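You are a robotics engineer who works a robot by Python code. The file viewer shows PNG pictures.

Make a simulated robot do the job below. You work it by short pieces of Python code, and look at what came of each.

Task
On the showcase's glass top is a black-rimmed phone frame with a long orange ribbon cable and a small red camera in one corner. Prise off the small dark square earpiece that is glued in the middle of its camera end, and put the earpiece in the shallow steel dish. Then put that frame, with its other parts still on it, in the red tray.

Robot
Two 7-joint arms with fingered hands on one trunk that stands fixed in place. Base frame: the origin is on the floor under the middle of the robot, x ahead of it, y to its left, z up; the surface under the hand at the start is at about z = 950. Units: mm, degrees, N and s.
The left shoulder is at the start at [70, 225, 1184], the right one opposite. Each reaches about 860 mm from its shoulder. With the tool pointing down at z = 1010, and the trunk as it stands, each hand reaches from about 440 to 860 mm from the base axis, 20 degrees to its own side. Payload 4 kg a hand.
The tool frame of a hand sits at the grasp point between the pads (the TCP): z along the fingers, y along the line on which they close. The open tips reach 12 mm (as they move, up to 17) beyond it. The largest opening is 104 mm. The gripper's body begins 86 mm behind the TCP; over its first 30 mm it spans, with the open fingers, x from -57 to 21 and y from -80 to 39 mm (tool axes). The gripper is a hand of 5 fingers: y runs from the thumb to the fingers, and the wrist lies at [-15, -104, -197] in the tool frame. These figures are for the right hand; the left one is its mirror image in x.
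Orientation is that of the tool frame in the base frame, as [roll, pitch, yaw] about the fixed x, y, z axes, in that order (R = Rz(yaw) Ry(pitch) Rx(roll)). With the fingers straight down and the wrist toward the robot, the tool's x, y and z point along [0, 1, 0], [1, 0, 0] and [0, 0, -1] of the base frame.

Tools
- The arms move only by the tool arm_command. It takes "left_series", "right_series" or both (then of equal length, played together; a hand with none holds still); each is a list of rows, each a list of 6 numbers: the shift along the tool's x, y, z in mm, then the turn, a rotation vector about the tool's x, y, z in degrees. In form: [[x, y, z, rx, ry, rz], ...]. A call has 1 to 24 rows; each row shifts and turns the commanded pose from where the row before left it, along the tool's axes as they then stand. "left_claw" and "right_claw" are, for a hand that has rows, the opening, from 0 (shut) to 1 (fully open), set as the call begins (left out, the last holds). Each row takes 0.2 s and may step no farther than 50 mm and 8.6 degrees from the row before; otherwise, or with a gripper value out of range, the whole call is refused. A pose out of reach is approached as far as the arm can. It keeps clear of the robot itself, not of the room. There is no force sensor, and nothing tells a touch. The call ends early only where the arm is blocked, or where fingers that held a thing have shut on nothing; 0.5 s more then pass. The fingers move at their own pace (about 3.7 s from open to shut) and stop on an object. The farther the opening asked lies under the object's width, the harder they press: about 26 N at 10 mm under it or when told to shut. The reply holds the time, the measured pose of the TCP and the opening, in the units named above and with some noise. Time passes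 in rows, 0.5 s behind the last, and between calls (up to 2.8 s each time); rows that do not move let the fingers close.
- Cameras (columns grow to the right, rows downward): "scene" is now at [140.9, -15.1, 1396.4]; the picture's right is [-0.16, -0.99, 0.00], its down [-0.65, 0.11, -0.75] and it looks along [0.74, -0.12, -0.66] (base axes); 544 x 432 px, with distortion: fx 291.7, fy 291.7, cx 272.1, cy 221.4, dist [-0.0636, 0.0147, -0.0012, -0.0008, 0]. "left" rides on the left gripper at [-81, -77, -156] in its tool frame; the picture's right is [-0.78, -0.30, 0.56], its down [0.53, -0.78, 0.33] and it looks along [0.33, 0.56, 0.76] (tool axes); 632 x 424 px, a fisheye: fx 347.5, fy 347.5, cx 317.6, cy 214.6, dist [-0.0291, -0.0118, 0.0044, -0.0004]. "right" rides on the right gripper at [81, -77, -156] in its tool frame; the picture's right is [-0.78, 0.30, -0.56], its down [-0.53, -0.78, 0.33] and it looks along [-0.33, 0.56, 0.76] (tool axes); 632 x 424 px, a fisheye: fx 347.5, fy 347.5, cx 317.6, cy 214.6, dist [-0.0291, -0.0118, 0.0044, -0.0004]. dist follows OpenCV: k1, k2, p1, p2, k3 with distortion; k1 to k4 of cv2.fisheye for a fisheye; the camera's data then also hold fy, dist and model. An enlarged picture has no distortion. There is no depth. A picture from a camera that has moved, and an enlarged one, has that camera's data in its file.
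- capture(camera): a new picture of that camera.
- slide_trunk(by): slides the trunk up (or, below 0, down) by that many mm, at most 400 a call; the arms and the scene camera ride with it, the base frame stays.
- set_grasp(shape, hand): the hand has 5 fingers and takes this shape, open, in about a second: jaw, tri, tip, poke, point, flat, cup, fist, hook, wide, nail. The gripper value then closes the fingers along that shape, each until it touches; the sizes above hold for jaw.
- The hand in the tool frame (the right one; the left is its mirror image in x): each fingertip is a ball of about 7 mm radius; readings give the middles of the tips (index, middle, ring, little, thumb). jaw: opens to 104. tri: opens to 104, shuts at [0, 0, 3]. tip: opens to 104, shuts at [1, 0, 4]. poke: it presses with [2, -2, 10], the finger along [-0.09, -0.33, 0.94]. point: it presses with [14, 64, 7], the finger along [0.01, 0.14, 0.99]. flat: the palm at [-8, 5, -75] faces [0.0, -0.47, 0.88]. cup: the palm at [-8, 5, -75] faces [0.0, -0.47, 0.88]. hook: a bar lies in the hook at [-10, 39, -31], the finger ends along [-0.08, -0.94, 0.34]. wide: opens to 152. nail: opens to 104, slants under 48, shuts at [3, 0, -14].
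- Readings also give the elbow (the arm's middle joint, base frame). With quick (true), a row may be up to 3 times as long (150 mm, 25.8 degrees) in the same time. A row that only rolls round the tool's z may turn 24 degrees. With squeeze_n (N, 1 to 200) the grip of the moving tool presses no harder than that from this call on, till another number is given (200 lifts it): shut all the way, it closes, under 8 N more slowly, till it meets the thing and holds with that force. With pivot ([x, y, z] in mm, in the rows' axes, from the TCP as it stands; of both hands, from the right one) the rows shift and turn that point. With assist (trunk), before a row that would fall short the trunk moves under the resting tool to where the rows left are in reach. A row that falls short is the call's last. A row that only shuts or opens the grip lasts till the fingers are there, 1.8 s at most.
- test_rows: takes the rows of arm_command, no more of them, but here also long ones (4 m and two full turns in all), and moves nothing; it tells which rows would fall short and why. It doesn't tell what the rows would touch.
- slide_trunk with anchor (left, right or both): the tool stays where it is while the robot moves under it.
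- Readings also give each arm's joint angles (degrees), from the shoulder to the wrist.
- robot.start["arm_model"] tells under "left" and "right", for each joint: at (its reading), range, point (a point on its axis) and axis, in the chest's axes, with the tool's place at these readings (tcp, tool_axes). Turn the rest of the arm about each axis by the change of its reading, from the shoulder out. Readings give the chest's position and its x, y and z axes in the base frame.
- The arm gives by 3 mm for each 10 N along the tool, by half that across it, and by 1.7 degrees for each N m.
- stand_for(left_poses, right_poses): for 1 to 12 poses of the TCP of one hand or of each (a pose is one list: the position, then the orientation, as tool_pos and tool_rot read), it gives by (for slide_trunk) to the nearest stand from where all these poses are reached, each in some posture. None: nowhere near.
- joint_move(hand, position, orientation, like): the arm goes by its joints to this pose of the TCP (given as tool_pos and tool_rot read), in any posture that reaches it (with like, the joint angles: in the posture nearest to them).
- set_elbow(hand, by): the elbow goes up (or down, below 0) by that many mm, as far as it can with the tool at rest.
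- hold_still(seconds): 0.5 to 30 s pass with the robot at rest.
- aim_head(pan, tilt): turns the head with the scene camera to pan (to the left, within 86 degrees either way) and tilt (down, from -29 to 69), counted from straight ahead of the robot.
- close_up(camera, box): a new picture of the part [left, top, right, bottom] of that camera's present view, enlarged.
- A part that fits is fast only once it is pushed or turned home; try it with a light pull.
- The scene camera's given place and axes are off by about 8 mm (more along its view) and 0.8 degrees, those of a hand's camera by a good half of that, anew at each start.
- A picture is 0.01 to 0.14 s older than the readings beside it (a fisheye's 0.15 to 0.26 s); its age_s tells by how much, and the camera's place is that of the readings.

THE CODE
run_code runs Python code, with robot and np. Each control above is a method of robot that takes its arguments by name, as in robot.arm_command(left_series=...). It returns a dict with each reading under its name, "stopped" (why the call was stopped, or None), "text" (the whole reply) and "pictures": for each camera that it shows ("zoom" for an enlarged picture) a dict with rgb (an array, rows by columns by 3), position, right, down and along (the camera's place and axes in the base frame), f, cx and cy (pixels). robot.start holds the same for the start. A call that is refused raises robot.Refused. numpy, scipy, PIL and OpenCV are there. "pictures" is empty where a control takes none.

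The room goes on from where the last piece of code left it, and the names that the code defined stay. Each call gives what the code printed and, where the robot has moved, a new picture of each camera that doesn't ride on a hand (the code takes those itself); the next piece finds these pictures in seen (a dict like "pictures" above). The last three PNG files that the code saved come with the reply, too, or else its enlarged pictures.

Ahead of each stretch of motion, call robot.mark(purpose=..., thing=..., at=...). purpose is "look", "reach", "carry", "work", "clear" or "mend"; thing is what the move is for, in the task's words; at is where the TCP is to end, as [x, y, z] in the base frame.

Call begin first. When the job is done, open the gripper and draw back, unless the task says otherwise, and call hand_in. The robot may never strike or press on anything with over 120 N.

Request:
begin()

```text
The code runs in /workdir/runs/start0.
time_s: 0.0
left_tool_pos: [602.4, 198.0, 1307.1]
left_tool_rot: [-179.9, -0.1, 90.0]
left_gripper_width: 103.6
left_shape: jaw
left_fingertips: [[-6.0, 58.1, 2.9], [10.8, 59.0, 4.0], [28.1, 59.9, 0.2], [43.2, 57.5, -19.5], [-0.3, -59.0, 2.2]]
left_joint angles: [104.1, 27.2, -48.8, 74.5, 60.5, -111.3, 34.2]
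left_elbow: [357.1, 362.6, 1272.5]
right_tool_pos: [511.6, -326.0, 1287.4]
right_tool_rot: [180.0, 0.0, 90.0]
right_gripper_width: 103.4
right_shape: jaw
right_fingertips: [[5.6, 58.4, 2.7], [-10.5, 58.6, 3.9], [-27.7, 59.2, -0.2], [-42.8, 56.9, -19.3], [0.4, -58.6, 2.5]]
right_joint angles: [102.6, 53.2, -48.3, 93.9, -103.9, 112.0, -147.3]
right_elbow: [273.4, -481.3, 1242.2]
trunk travel left (down, up): [-679.0, 261.0]
chest position: [0.8, -0.2, 1183.8]
chest axes: [[1.0, -0.0002, -0.0002], [0.0002, 1.0, 0.0001], [0.0002, -0.0001, 1.0]]
head pan, tilt: [-9.4, 41.4]
at 0 s; pictures: scene
```

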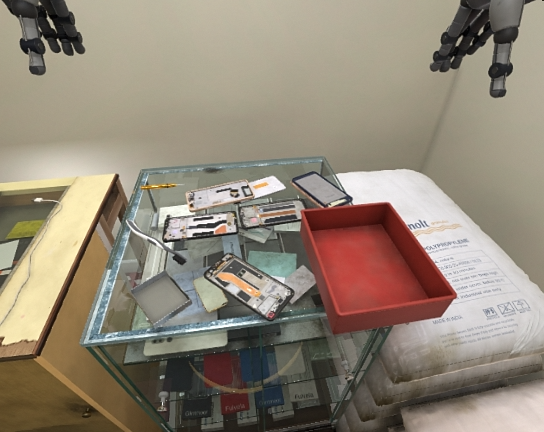

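```python
print(robot.start.keys())
print(robot.start['text'])
p=robot.start['pictures']['scene']
print({k:v for k,v in p.items() if k!='rgb'})
r=robot.close_up(camera='scene',box=[100,140,370,350])
r=robot.close_up(camera='scene',box=[195,240,305,330])
print({k:v for k,v in r['pictures']['zoom'].items() if k!='rgb'}, r['pictures']['zoom']['rgb'].shape)
r=robot.close_up(camera='scene',box=[110,160,260,280])
print(robot.start['arm_model'])
```

```text
dict_keys(['stopped', 'text', 'time_s', 'left_tool_pos', 'left_tool_rot', 'left_gripper_width', 'left_shape', 'left_fingertips', 'left_joint angles', 'left_elbow', 'right_tool_pos', 'right_tool_rot', 'right_gripper_width', 'right_shape', 'right_fingertips', 'right_joint angles', 'right_elbow', 'trunk travel left (down, up)', 'chest position', 'chest axes', 'head pan, tilt', 'pictures', 'arm_model'])
time_s: 0.0
left_tool_pos: [602.4, 198.0, 1307.1]
left_tool_rot: [-179.9, -0.1, 90.0]
left_gripper_width: 103.6
left_shape: jaw
left_fingertips: [[-6.0, 58.1, 2.9], [10.8, 59.0, 4.0], [28.1, 59.9, 0.2], [43.2, 57.5, -19.5], [-0.3, -59.0, 2.2]]
left_joint angles: [104.1, 27.2, -48.8, 74.5, 60.5, -111.3, 34.2]
left_elbow: [357.1, 362.6, 1272.5]
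right_tool_pos: [511.6, -326.0, 1287.4]
right_tool_rot: [180.0, 0.0, 90.0]
right_gripper_width: 103.4
right_shape: jaw
right_fingertips: [[5.6, 58.4, 2.7], [-10.5, 58.6, 3.9], [-27.7, 59.2, -0.2], [-42.8, 56.9, -19.3], [0.4, -58.6, 2.5]]
right_joint angles: [102.6, 53.2, -48.3, 93.9, -103.9, 112.0, -147.3]
right_elbow: [273.4, -481.3, 1242.2]
trunk travel left (down, up): [-679.0, 261.0]
chest position: [0.8, -0.2, 1183.8]
chest axes: [[1.0, -0.0002, -0.0002], [0.0002, 1.0, 0.0001], [0.0002, -0.0001, 1.0]]
head pan, tilt: [-9.4, 41.4]
{'position': array([ 140.9,  -15.1, 1396.4]), 'right': array([-0.1631, -0.9866,  0.    ]), 'down': array([-0.6529,  0.108 , -0.7497]), 'along': array([ 0.7396, -0.1223, -0.6618]), 'f': 291.7, 'cx': 272.1, 'cy': 221.4, 'fy': 291.7, 'dist': array([-0.0636,  0.0147, -0.0012, -0.0008,  0.    ]), 'model': 'radial', 'age_s': 0.04}
{'position': array([ 140.9,  -15.1, 1396.4]), 'right': array([-0.1631, -0.9866,  0.    ]), 'down': array([-0.6529,  0.108 , -0.7497]), 'along': array([ 0.7396, -0.1223, -0.6618]), 'f': 1387.0, 'cx': 378.3, 'cy': -88.8, 'age_s': 0.04} (435, 544, 3)
{'left': {'at': [104.14, 27.2, -48.84, 74.5, 60.49, -111.31, 34.22], 'range': [[-66.0, 170.0], [-23.0, 147.0], [-147.0, 147.0], [2.0, 144.0], [-164.0, 164.0], [-115.0, 115.0], [-172.0, 172.0]], 'point': [[69.8, 155.1, 0.1], [69.8, 225.1, 0.1], [155.1, 270.3, 21.6], [357.8, 362.5, 86.2], [412.9, 323.0, 161.4], [496.6, 212.7, 320.4], [529.7, 212.7, 276.4]], 'axis': [[0.0, -1.0, 0.0001], [-0.2444, 0.0001, 0.9697], [-0.8625, -0.4571, -0.2174], [0.4757, -0.5854, -0.6565], [-0.397, 0.5231, -0.7542], [-0.4488, -0.8274, -0.3377], [-0.6016, 0.0003, 0.7988]], 'slides': [False, False, False, False, False, False, False], 'tcp': [601.0, 197.7, 123.1], 'tool_axes': [[-0.0005, 1.0, -0.0007],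 [1.0, 0.0005, -0.0003], [-0.0003, -0.0007, -1.0]]}, 'right': {'at': [102.6, 53.19, -48.28, 93.86, -103.91, 112.04, -147.34], 'range': [[-66.0, 170.0], [-23.0, 147.0], [-147.0, 147.0], [2.0, 144.0], [-164.0, 164.0], [-115.0, 115.0], [-172.0, 172.0]], 'point': [[69.8, -154.9, 0.1], [69.8, -224.9, 0.1], [127.6, -304.2, 13.1], [271.5, -480.2, 58.9], [323.2, -445.9, 138.9], [406.9, -340.5, 301.0], [440.0, -340.5, 257.1]], 'axis': [[0.0, -1.0, 0.0001], [0.2184, -0.0001, -0.9759], [0.5847, -0.8006, 0.1309], [-0.6829, -0.3987, 0.6121], [0.3974, 0.5002, 0.7693], [-0.4307, 0.8419, -0.325], [0.602, -0.0003, -0.7985]], 'slides': [False, False, False, False, False, False, False], 'tcp': [511.4, -325.5, 103.8], 'tool_axes': [[0.0002, 1.0, -0.0002], [1.0, -0.0002, 0.0002], [0.0002, -0.0002, -1.0]]}}
at 0 s; pictures: 002_zoom.png, 003_zoom.png, 004_zoom.png
```

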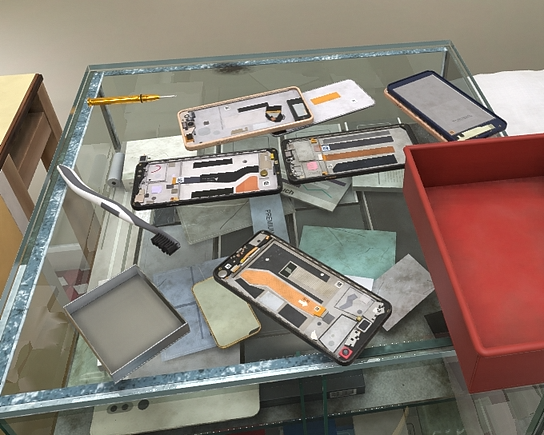

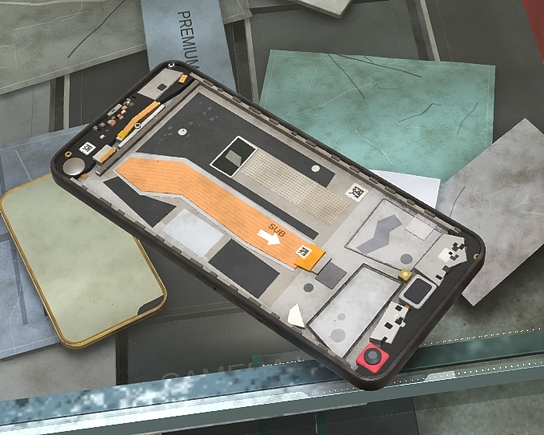

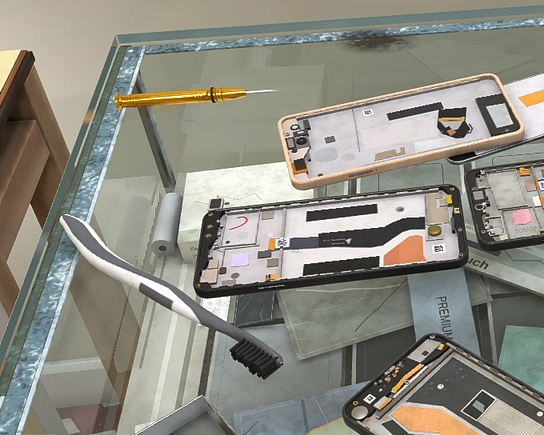

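```python
from PIL import Image
import cv2
def save(p,name,scale=1):
    im=Image.fromarray(p['rgb'].astype(np.uint8))
    if scale!=1: im=im.resize((int(im.width*scale),int(im.height*scale)),Image.LANCZOS)
    im.save(name)
z1=robot.close_up(camera='scene',box=[255,280,305,325])['pictures']['zoom']
save(z1,'z1.png',2)
L0=robot.capture(camera='left')['pictures']['left']
R0=robot.capture(camera='right')['pictures']['right']
save(L0,'L0.png',1.5);save(R0,'R0.png',1.5)
for p in (z1,L0,R0): print({k:v for k,v in p.items() if k!='rgb'})
```

```text
{'position': array([ 140.9,  -15.1, 1396.4]), 'right': array([-0.1631, -0.9866,  0.    ]), 'down': array([-0.6529,  0.108 , -0.7497]), 'along': array([ 0.7396, -0.1223, -0.6618]), 'f': 2771.4, 'cx': 195.7, 'cy': -558.9, 'age_s': 0.04}
{'position': array([ 524.6,  114.4, 1462.5]), 'right': array([-0.2975, -0.7765, -0.5554]), 'down': array([-0.7771,  0.5349, -0.3316]), 'along': array([ 0.5546,  0.3329, -0.7627]), 'f': 347.5, 'cx': 317.6, 'cy': 214.6, 'fy': 347.5, 'dist': array([-0.0291, -0.0118,  0.0044, -0.0004]), 'model': 'fisheye', 'age_s': 0.248}
{'position': array([ 433.5, -245. , 1443.1]), 'right': array([ 0.2974, -0.7763,  0.5557]), 'down': array([-0.7775, -0.5348, -0.3309]), 'along': array([ 0.5541, -0.3336, -0.7626]), 'f': 347.5, 'cx': 317.6, 'cy': 214.6, 'fy': 347.5, 'dist': array([-0.0291, -0.0118,  0.0044, -0.0004]), 'model': 'fisheye', 'age_s': 0.198}
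at 0 s; pictures: z1.png, L0.png, R0.png
```

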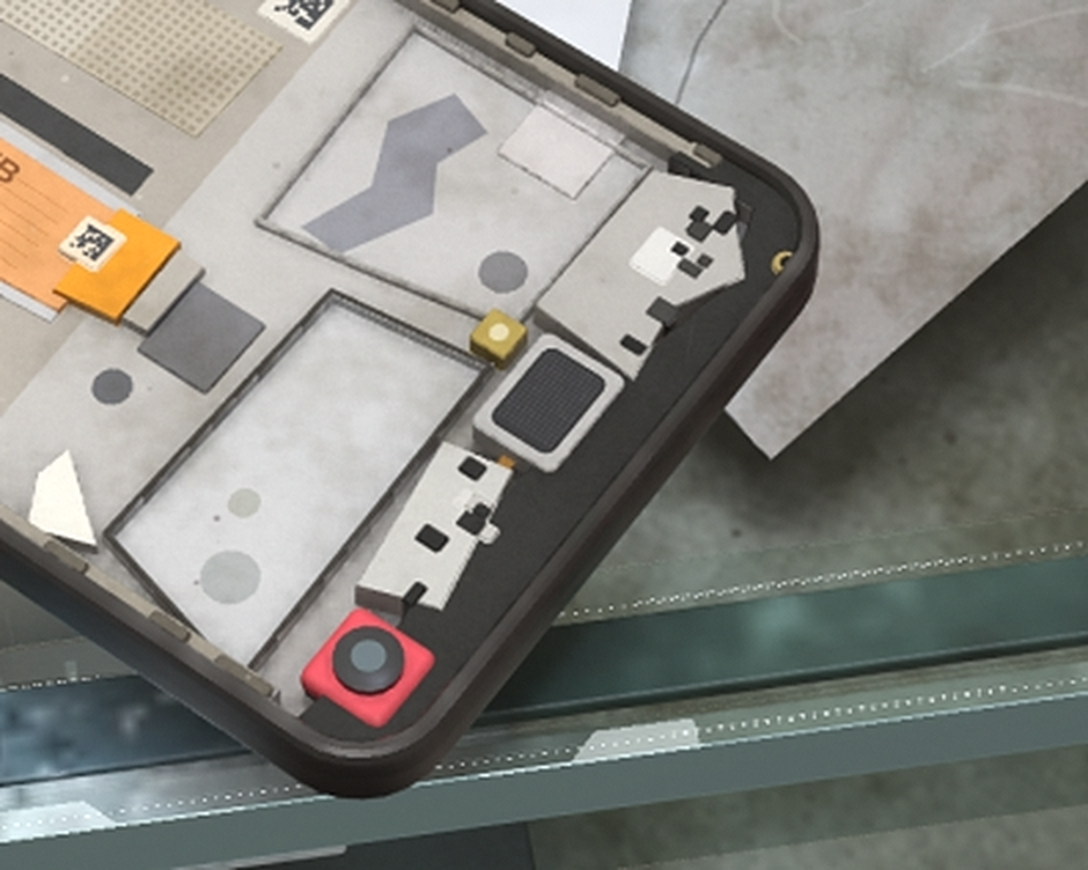

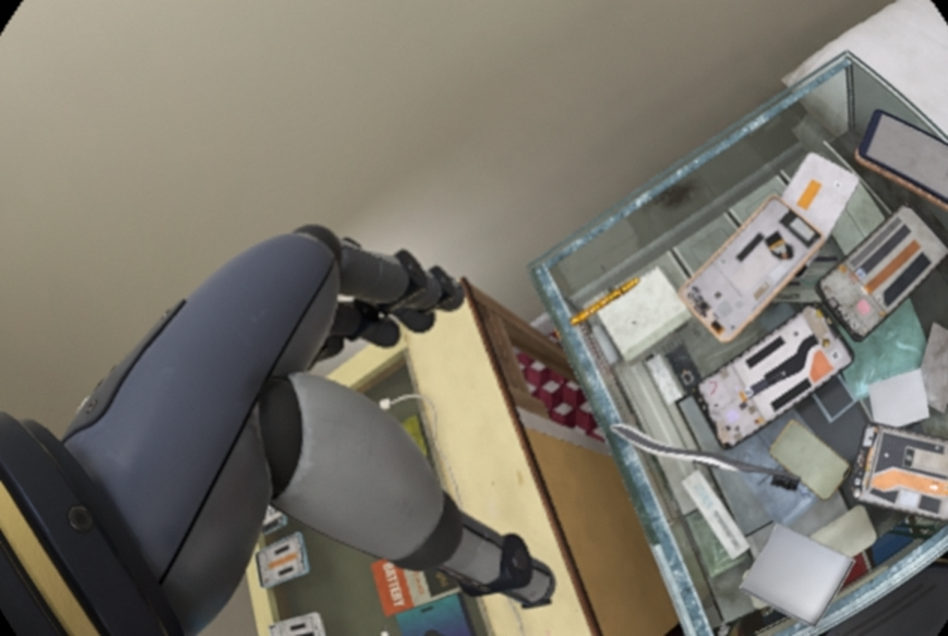

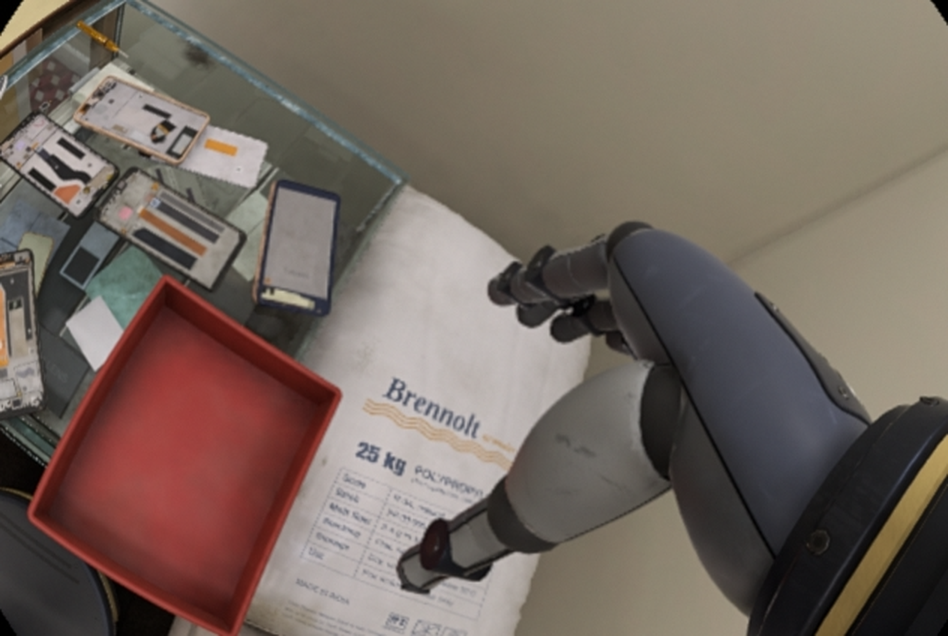

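```python
from scipy.spatial.transform import Rotation as Rot
np.set_printoptions(precision=1,suppress=True)
def ray(p,u,v):
    K=np.array([[p['f'],0,p['cx']],[0,p.get('fy',p['f']),p['cy']],[0,0,1.]])
    pt=np.array([[[u,v]]],float)
    if p.get('model')=='fisheye': x,y=cv2.fisheye.undistortPoints(pt,K,np.array(p['dist'],float))[0,0]
    elif p.get('model')=='radial': x,y=cv2.undistortPoints(pt,K,np.array(p['dist'],float))[0,0]
    else: x,y=(u-p['cx'])/p['f'],(v-p['cy'])/p['f']
    d=x*np.array(p['right'])+y*np.array(p['down'])+np.array(p['along'])
    return np.array(p['position'],float),d/np.linalg.norm(d)
def onz(p,u,v,z):
    o,d=ray(p,u,v); return o+d*(z-o[2])/d[2]
def tri(*obs):
    A=np.zeros((3,3));b=np.zeros(3);rs=[]
    for p,u,v in obs:
        o,d=ray(p,u,v);M=np.eye(3)-np.outer(d,d);A+=M;b+=M@o;rs.append((o,M))
    X=np.linalg.solve(A,b)
    return X,np.array([np.linalg.norm(M@(X-o)) for o,M in rs])
def proj(p,X):
    X=np.atleast_2d(np.array(X,float))-p['position']
    c=np.stack([X@p['right'],X@p['down'],X@p['along']],1)
    K=np.array([[p['f'],0,p['cx']],[0,p.get('fy',p['f']),p['cy']],[0,0,1.]])
    if p.get('model')=='fisheye': return cv2.fisheye.projectPoints(c[None],np.zeros(3),np.zeros(3),K,np.array(p['dist'],float))[0][0]
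    if p.get('model')=='radial': return cv2.projectPoints(c,np.zeros(3),np.zeros(3),K,np.array(p['dist'],float))[0][:,0]
    return c[:,:2]/c[:,2:]*p['f']+[p['cx'],p['cy']]
def zoom(cam,box,name=None,scale=1):
    p=robot.close_up(camera=cam,box=[int(b) for b in box])['pictures']['zoom']
    if name: save(p,name,scale)
    return p
S0=robot.start['pictures']['scene']
zl=zoom('left',[470,270,632,424],'zl.png',2)
zr=zoom('right',[0,150,140,300],'zr.png',2)
zs=zoom('scene',[120,240,305,335],'zs.png',2)
print(zl['rgb'].shape,zr['rgb'].shape,zs['rgb'].shape)
```

```text
(632, 632, 3) (632, 632, 3) (435, 544, 3)
at 0 s; pictures: zl.png, zr.png, zs.png
```

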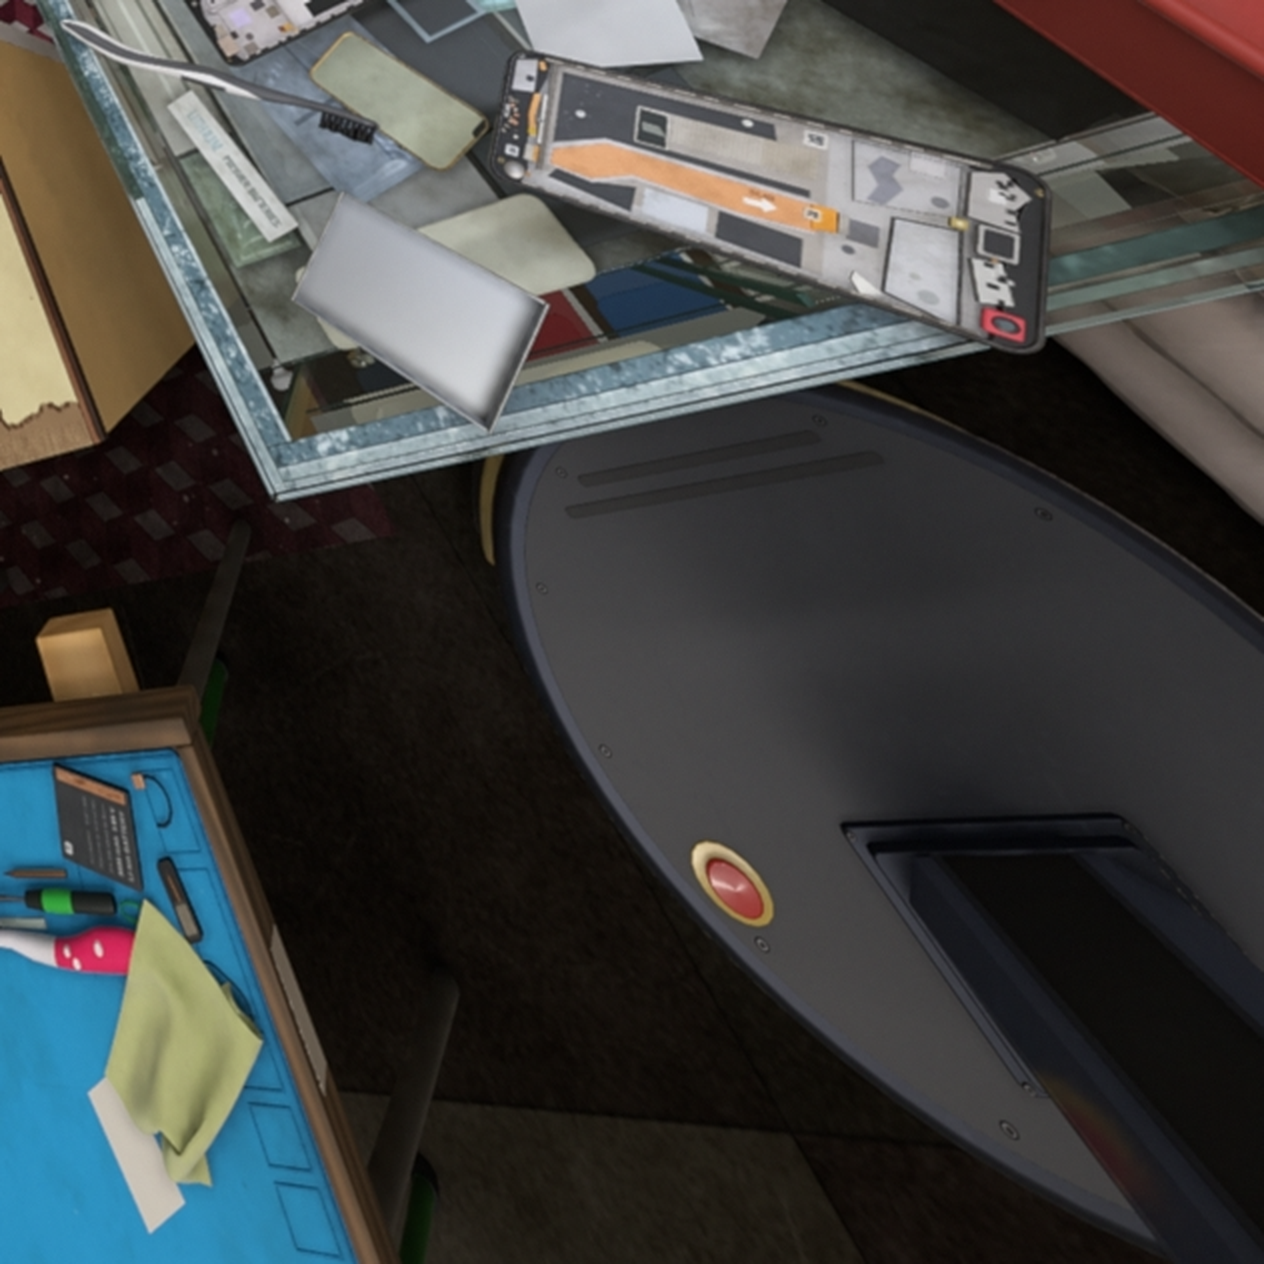

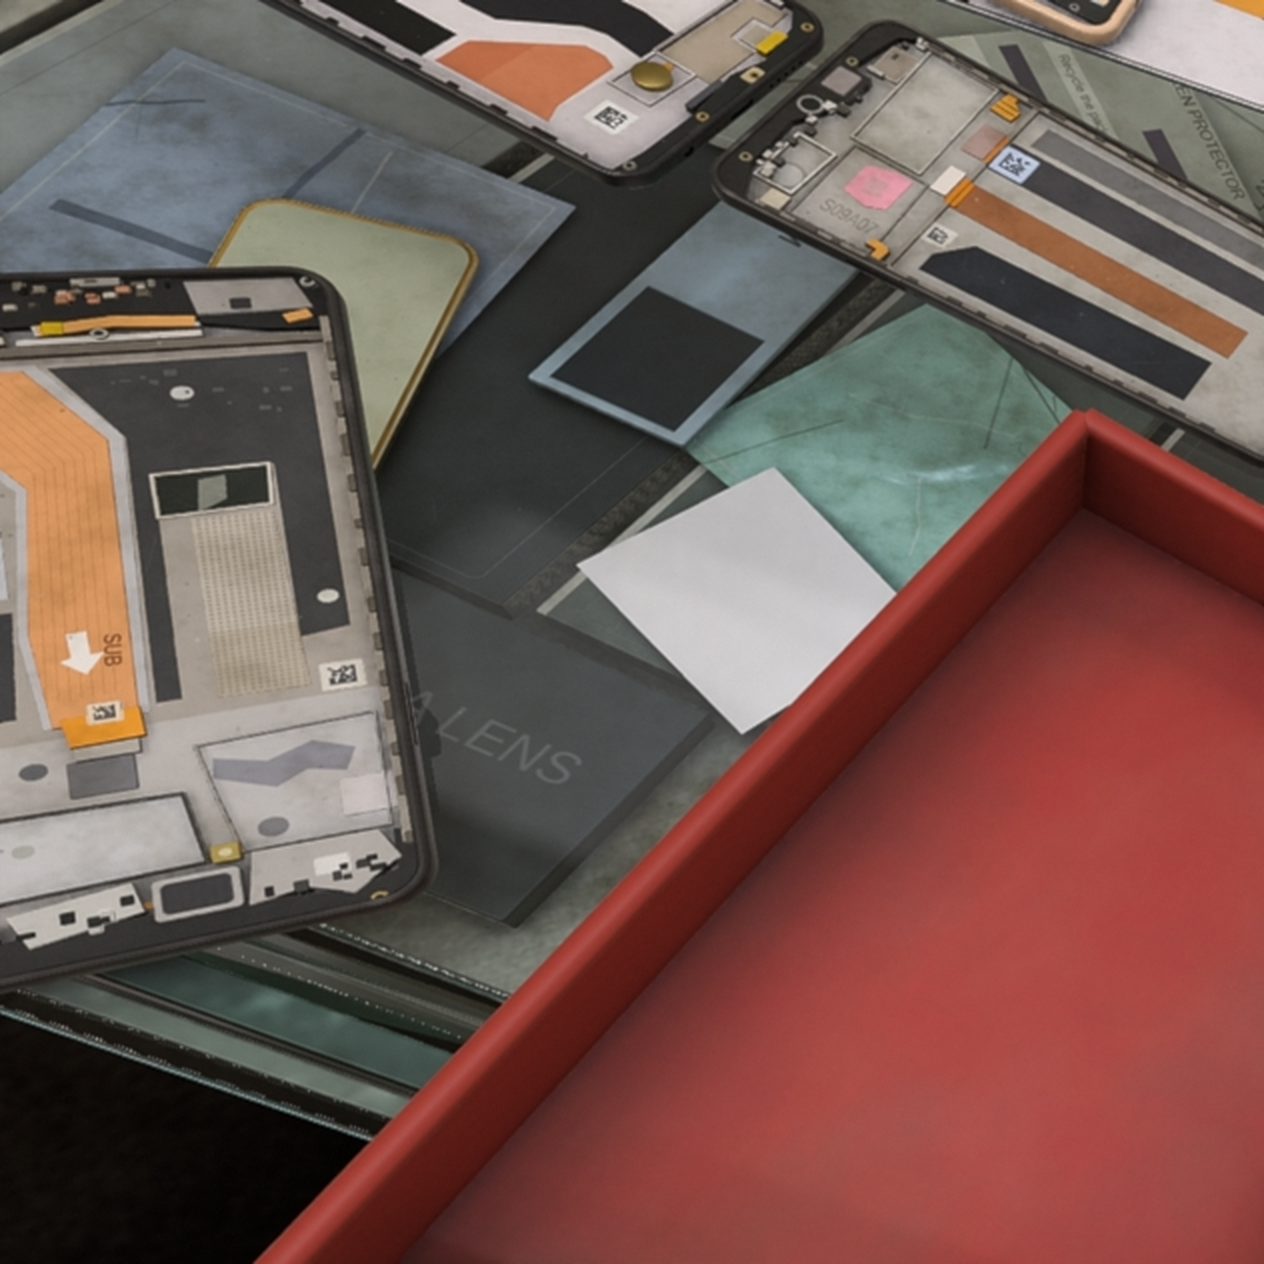

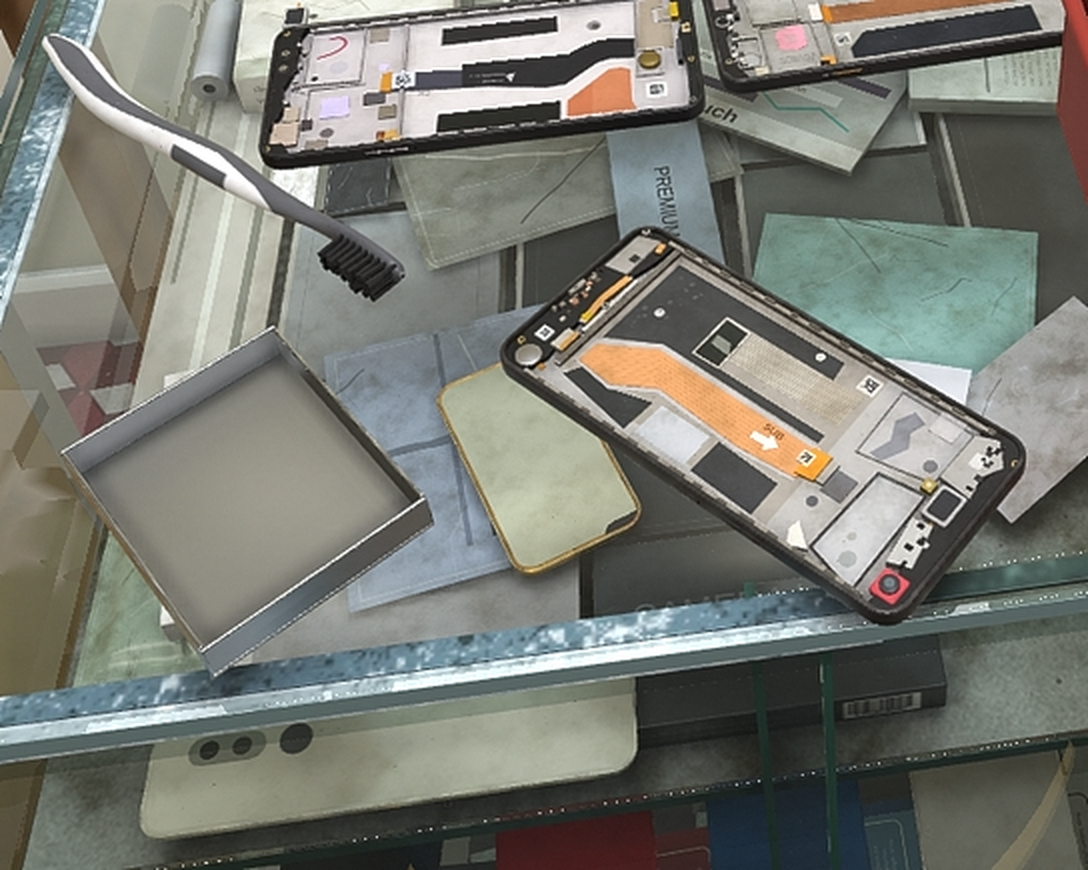

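```python
def h(u,v,s=2): return ((u+.5)/s-.5,(v+.5)/s-.5)
F={'ear':((998,243),(197,893),(943,504)),'gold':((959,224),(226,851),(929,485)),'qro':((814,214),(104,712),(807,457)),
'qrw':((815,138),(342,674),(869,386)),'d1':((581,114),(182,392),(659,312)),'d2':((748,123),(328,596),(820,357)),
'cam':((1005,324),None,(889,583)),'g2':(None,(651,75),(649,59)),'q2':(None,(611,117),(656,89)),'pink':(None,(877,186),(790,38)),
'motor':((514,168),None,(528,353)),
'dishA':((341,193),None,(273,327)),'dishB':((547,303),None,(425,497)),'dishC':((489,430),None,(203,652)),'dishD':((292,297),None,(62,453))}
for k,v in F.items():
    obs=[(p,*h(*x)) for p,x in zip((zl,zr,zs),v) if x]
    s=f'{k} {tri(*obs)}'
    if len(obs)==3: s+=f'  LR {tri(*obs[:2])[0]} LS {tri(obs[0],obs[2])[0]} RS {tri(*obs[1:])[0]}'
    print(s)
```

```text
ear (array([424.6, -74.3, 959. ]), array([2.7, 4.8, 2.7]))  LR [426.1 -73.4 963.7] LS [422.  -75.1 958.7] RS [427.3 -73.9 954.8]
gold (array([433.3, -71.3, 956.9]), array([3. , 5.1, 2.8]))  LR [434.6 -70.2 961.6] LS [430.4 -72.1 956.8] RS [436.1 -71.1 952.7]
qro (array([449.1, -36.2, 957.1]), array([2.8, 4.6, 2.4]))  LR [450.2 -35.7 961.4] LS [446.5 -36.9 957.1] RS [452.1 -35.6 952.7]
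qrw (array([474.1, -59.4, 955.5]), array([2.4, 4.4, 2.5]))  LR [475.  -58.7 960. ] LS [471.8 -60.3 954.8] RS [476.9 -58.9 951.7]
d1 (array([514.1,   5.3, 956.5]), array([2.9, 3.9, 1.5]))  LR [514.5   5.5 959.2] LS [511.5   5.2 957.3] RS [517.6   6.1 952.6]
d2 (array([487.6, -45.3, 955.8]), array([2.7, 4.3, 2.2]))  LR [488.3 -44.7 959.6] LS [485.1 -45.8 955.8] RS [490.7 -44.9 952.1]
cam (array([398.4, -55. , 959.1]), array([0.5, 0.5]))
g2 (array([642.7,   2.2, 957. ]), array([1.9, 1.9]))
q2 (array([627. ,   0.6, 954.9]), array([1.9, 1.9]))
pink (array([648.5, -53.6, 955.5]), array([2.6, 2.6]))
motor (array([499.2,  47.7, 959.9]), array([0.3, 0.3]))
dishA (array([516. , 128.4, 968.8]), array([0.8, 0.8]))
dishB (array([443.9,  76.5, 967.7]), array([0., 0.]))
dishC (array([404. , 133.5, 967.3]), array([0.9, 0.9]))
dishD (array([477. , 184.4, 968.7]), array([0.8, 0.8]))
at 0 s; pictures: none, as the robot has not moved
```

```python
E=np.array([424.6,-74.3,959])
print(proj(L0,E),proj(R0,E),proj(S0,E))
for cam,p in (('left',L0),('right',R0)):
    pass
try:
    zr2=zoom('right',[0,245,40,285],'zr2.png',2); print(zr2['f'])
except Exception as e: print(e)
try:
    zl2=zoom('left',[640,305,690,355],'zl2.png',2); print(zl2['f'])
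except Exception as e: print(e)
zs2=zoom('scene',[285,185,470,345],'zs2.png',2)
```

```text
[[655.1 321. ]] [[ 10.2 272.3]] [[279.  299.5]]
1802.1
640 is not a number from 0 to 632
at 0 s; pictures: zr2.png, zs2.png
```

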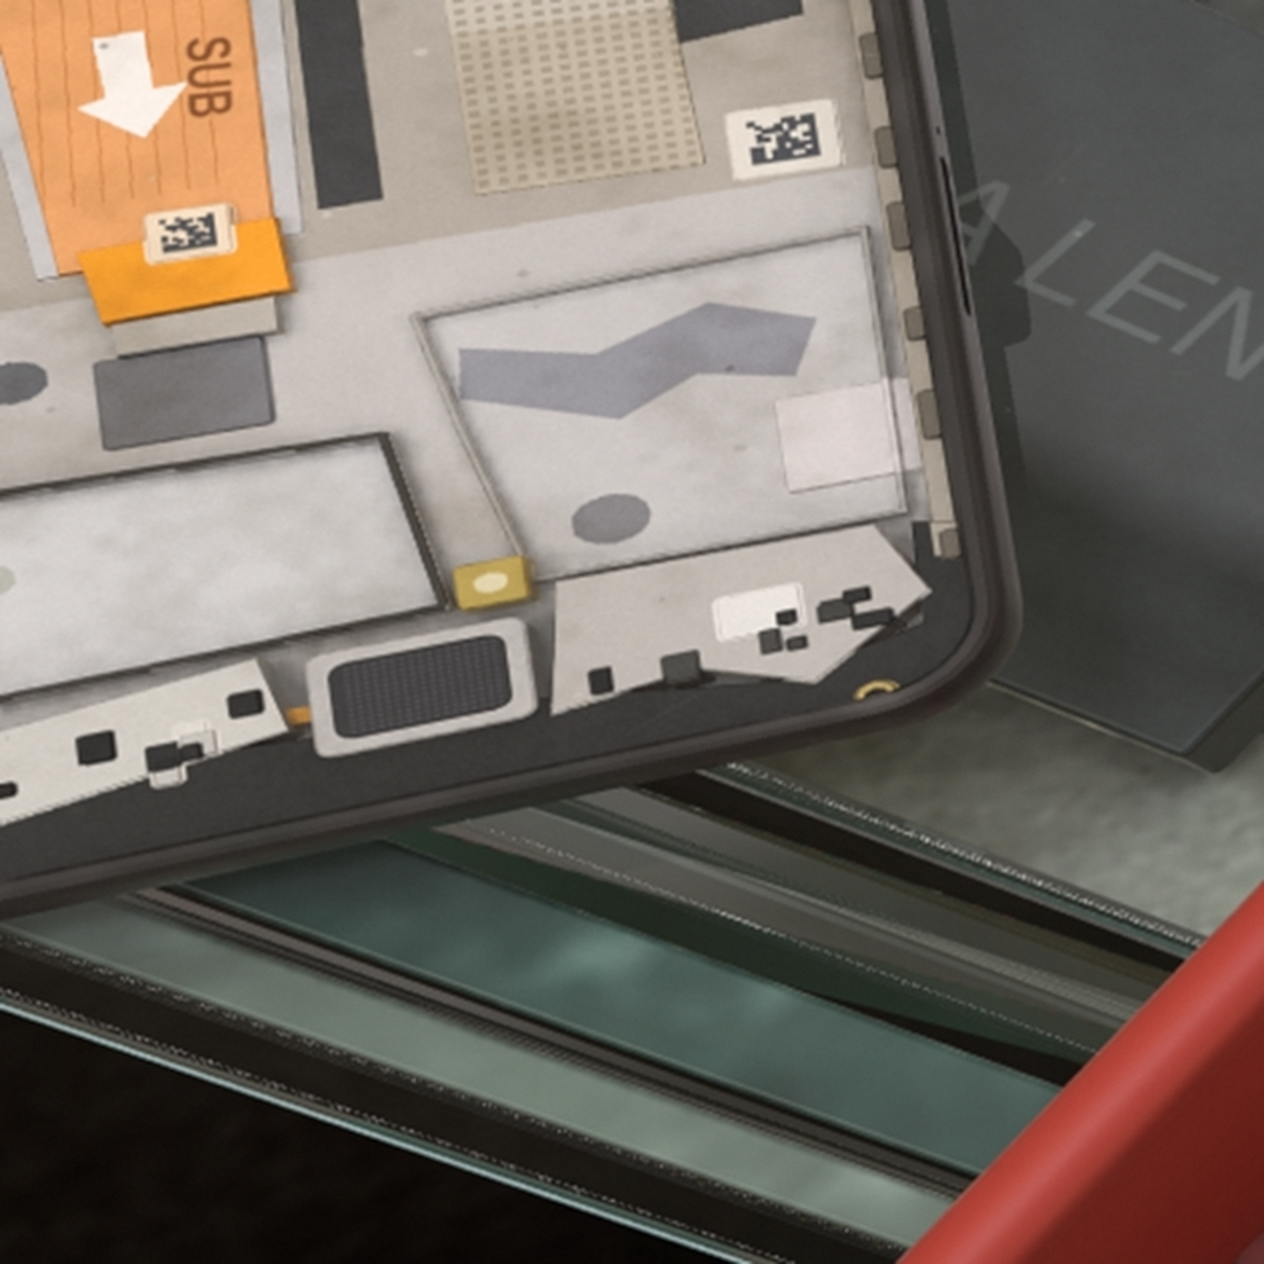

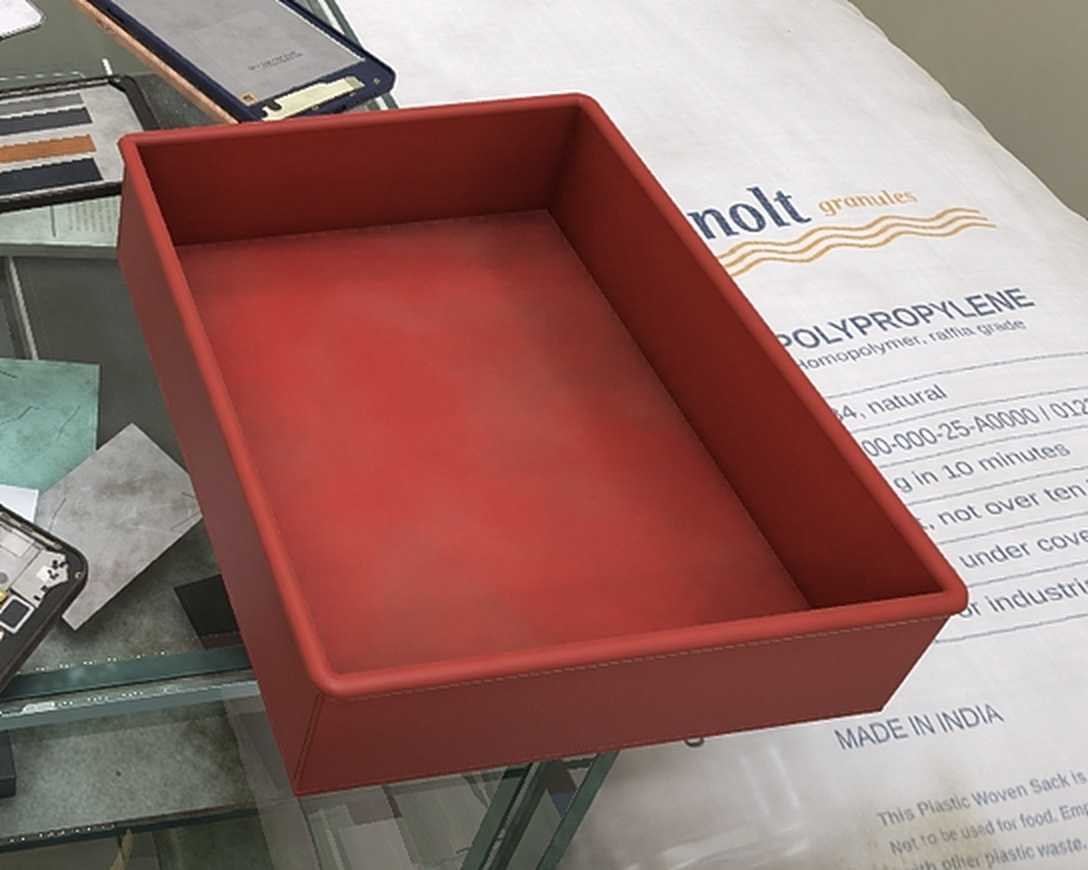

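```python
for k,a,b in [('FL',(128,143),(166,280)),('FR',(583,101),(338,393)),('NL',(330,688),(33,515))]:
    print(k,tri((zs2,*h(*a)),(R0,*h(*b,1.5))))
print('FL',tri((zs2,*h(128,143)),(zr,*h(1086,420))))
for k,a in [('NR',(955,598))]: print(k,onz(zs2,*h(*a),1005))
for k,a in [('floorFR',(549,209)),('botNL',(296,795)),('botNR',(882,710))]: print(k,onz(zs2,*h(*a),950))
print('case FL',tri((S0,141,170),(L0,*h(530,265,1.5))))
print('case FR',tri((S0,325,156),(L0,*h(848,52,1.5)),(R0,*h(407,181,1.5))))
print('case NL',tri((S0,81,345),(zl,*h(277,497))))
print('case near edge',onz(zs2,*h(250,690),950),onz(zs2,*h(0,722),950))
# top-down rectified view
def topdown(p,z,x0,x1,y0,y1,res,name=None):
    xs=np.arange(x1,x0,-res);ys=np.arange(y1,y0,-res)
    X,Y=np.meshgrid(xs,ys,indexing='ij')
    uv=proj(p,np.stack([X.ravel(),Y.ravel(),np.full(X.size,z)],1)).reshape(*X.shape,2).astype(np.float32)
    im=cv2.remap(p['rgb'].astype(np.uint8),uv[...,0],uv[...,1],cv2.INTER_CUBIC)
    step=50 if (x1-x0)>250 else 10
    for x in range(int(np.ceil(x0/step))*step,int(x1)+1,step):
        r=int((x1-x)/res);cv2.line(im,(0,r),(12,r),(255,255,0),1);cv2.putText(im,str(x),(14,r+4),0,0.4,(255,255,0),1)
    for y in range(int(np.ceil(y0/step))*step,int(y1)+1,step):
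        c=int((y1-y)/res);cv2.line(im,(c,0),(c,12),(255,255,0),1);cv2.putText(im,str(y),(c-12,24),0,0.4,(255,255,0),1)
    if name: Image.fromarray(im).save(name)
    return im
zf=zoom('scene',[195,240,305,330])
topdown(zf,957,370,570,-130,80,0.2,'td.png')
za=zoom('scene',[60,130,480,380])
topdown(za,950,300,1000,-450,300,0.7,'td2.png')
zl2=zoom('left',[590,295,632,350],'zl2.png',2)
```

```text
FL (array([ 593.7, -150.3, 1012.9]), array([3.4, 3.4]))
FR (array([ 591.4, -337.4, 1012.7]), array([6.7, 6.7]))
NL (array([ 357.4, -149.9, 1004.3]), array([5.2, 5.2]))
FL (array([ 594.8, -150.1, 1012.5]), array([4., 4.]))
NR [ 351.6 -347.4 1005. ]
floorFR [ 589.9 -345.6  950. ]
botNL [ 350.4 -150.5  950. ]
botNR [ 347.2 -344.5  950. ]
case FL (array([919.6, 241.1, 954.5]), array([1.2, 1.2]))
case FR (array([ 913.9, -300.3,  951.9]), array([8.8, 4.1, 5. ]))
case NL (array([393.2, 249.5, 952.4]), array([1.5, 1.5]))
case near edge [ 387.  -147.3  950. ] [389.1 -65.6 950. ]
at 0 s; pictures: td.png, td2.png, zl2.png
```

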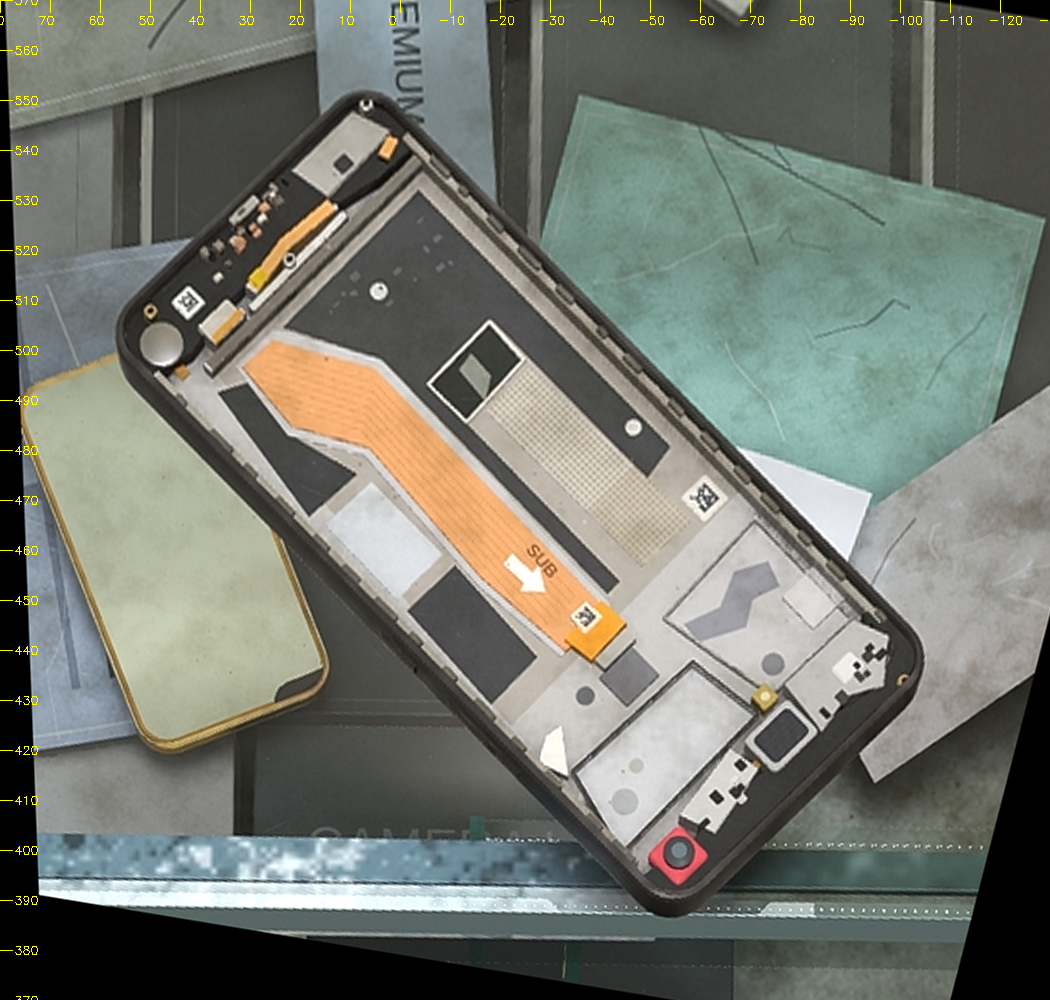

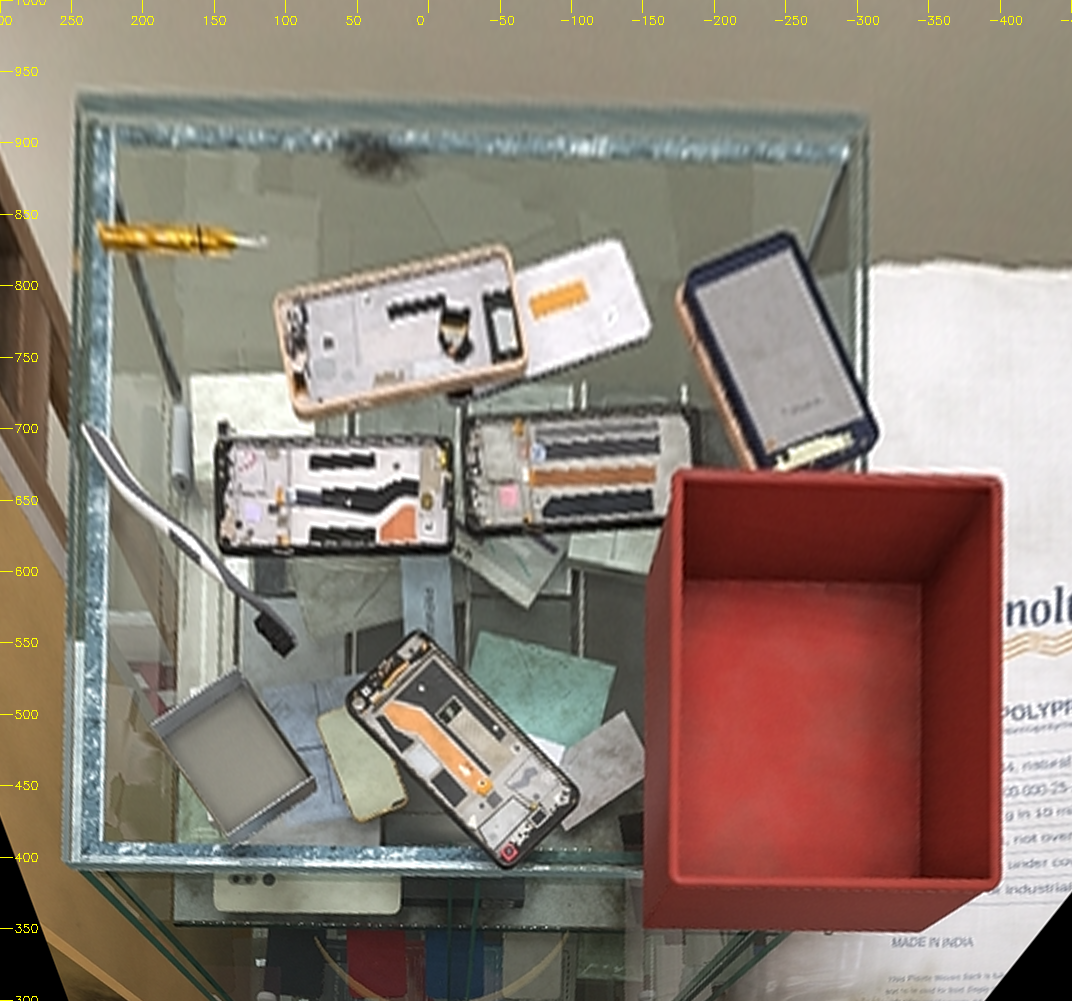

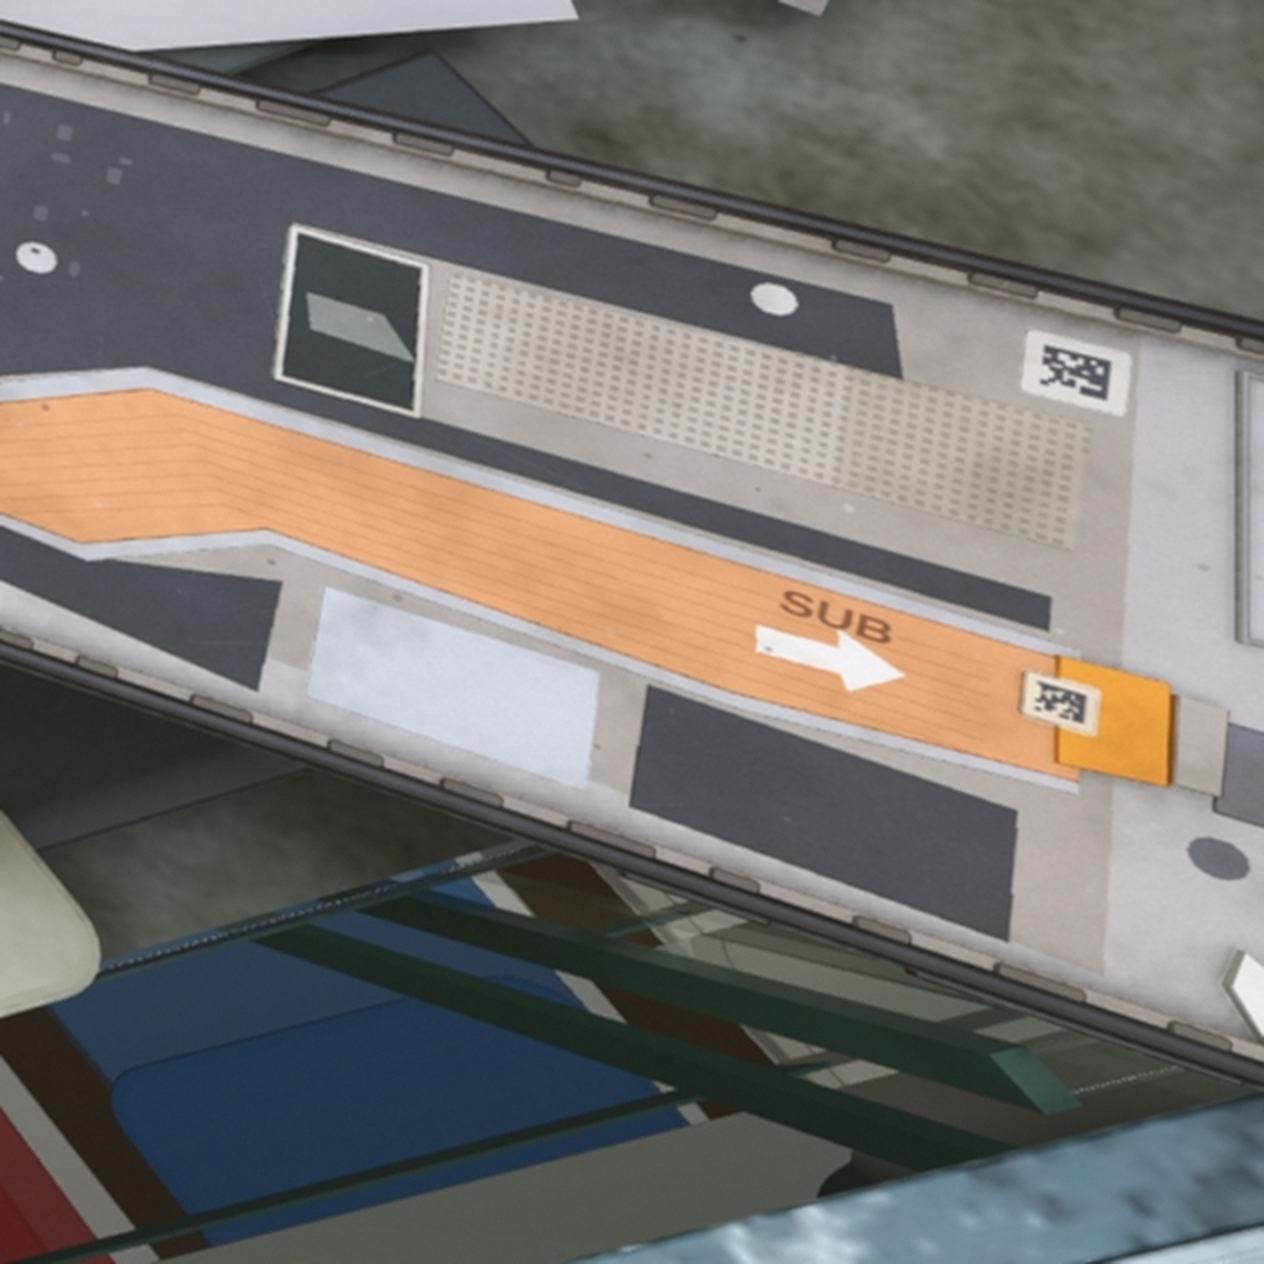

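```python
zl3=zoom('left',[620,282,632,358])
print(zl3['f'],proj(zl3,E))
def crop(p,box,name,s):
    im=Image.fromarray(p['rgb'].astype(np.uint8)).crop(box); im=im.resize((im.width*s,im.height*s),Image.BICUBIC); im.save(name)
u,v=proj(zl3,E)[0]
bx=(int(u)-120,int(v)-120,int(u)+80,int(v)+120);print(bx)
crop(zl3,bx,'c1.png',5)
zs3=zoom('scene',[267,290,292,310],'zs3.png',2)
zr3=zoom('right',[0,262,22,284],'zr3.png',2)
print(zs3['f'],zr3['f'])
```

```text
1524.4 [[785.2 389.2]]
(665, 269, 865, 509)
4303.8 2357.6
at 0 s; pictures: c1.png, zs3.png, zr3.png
```

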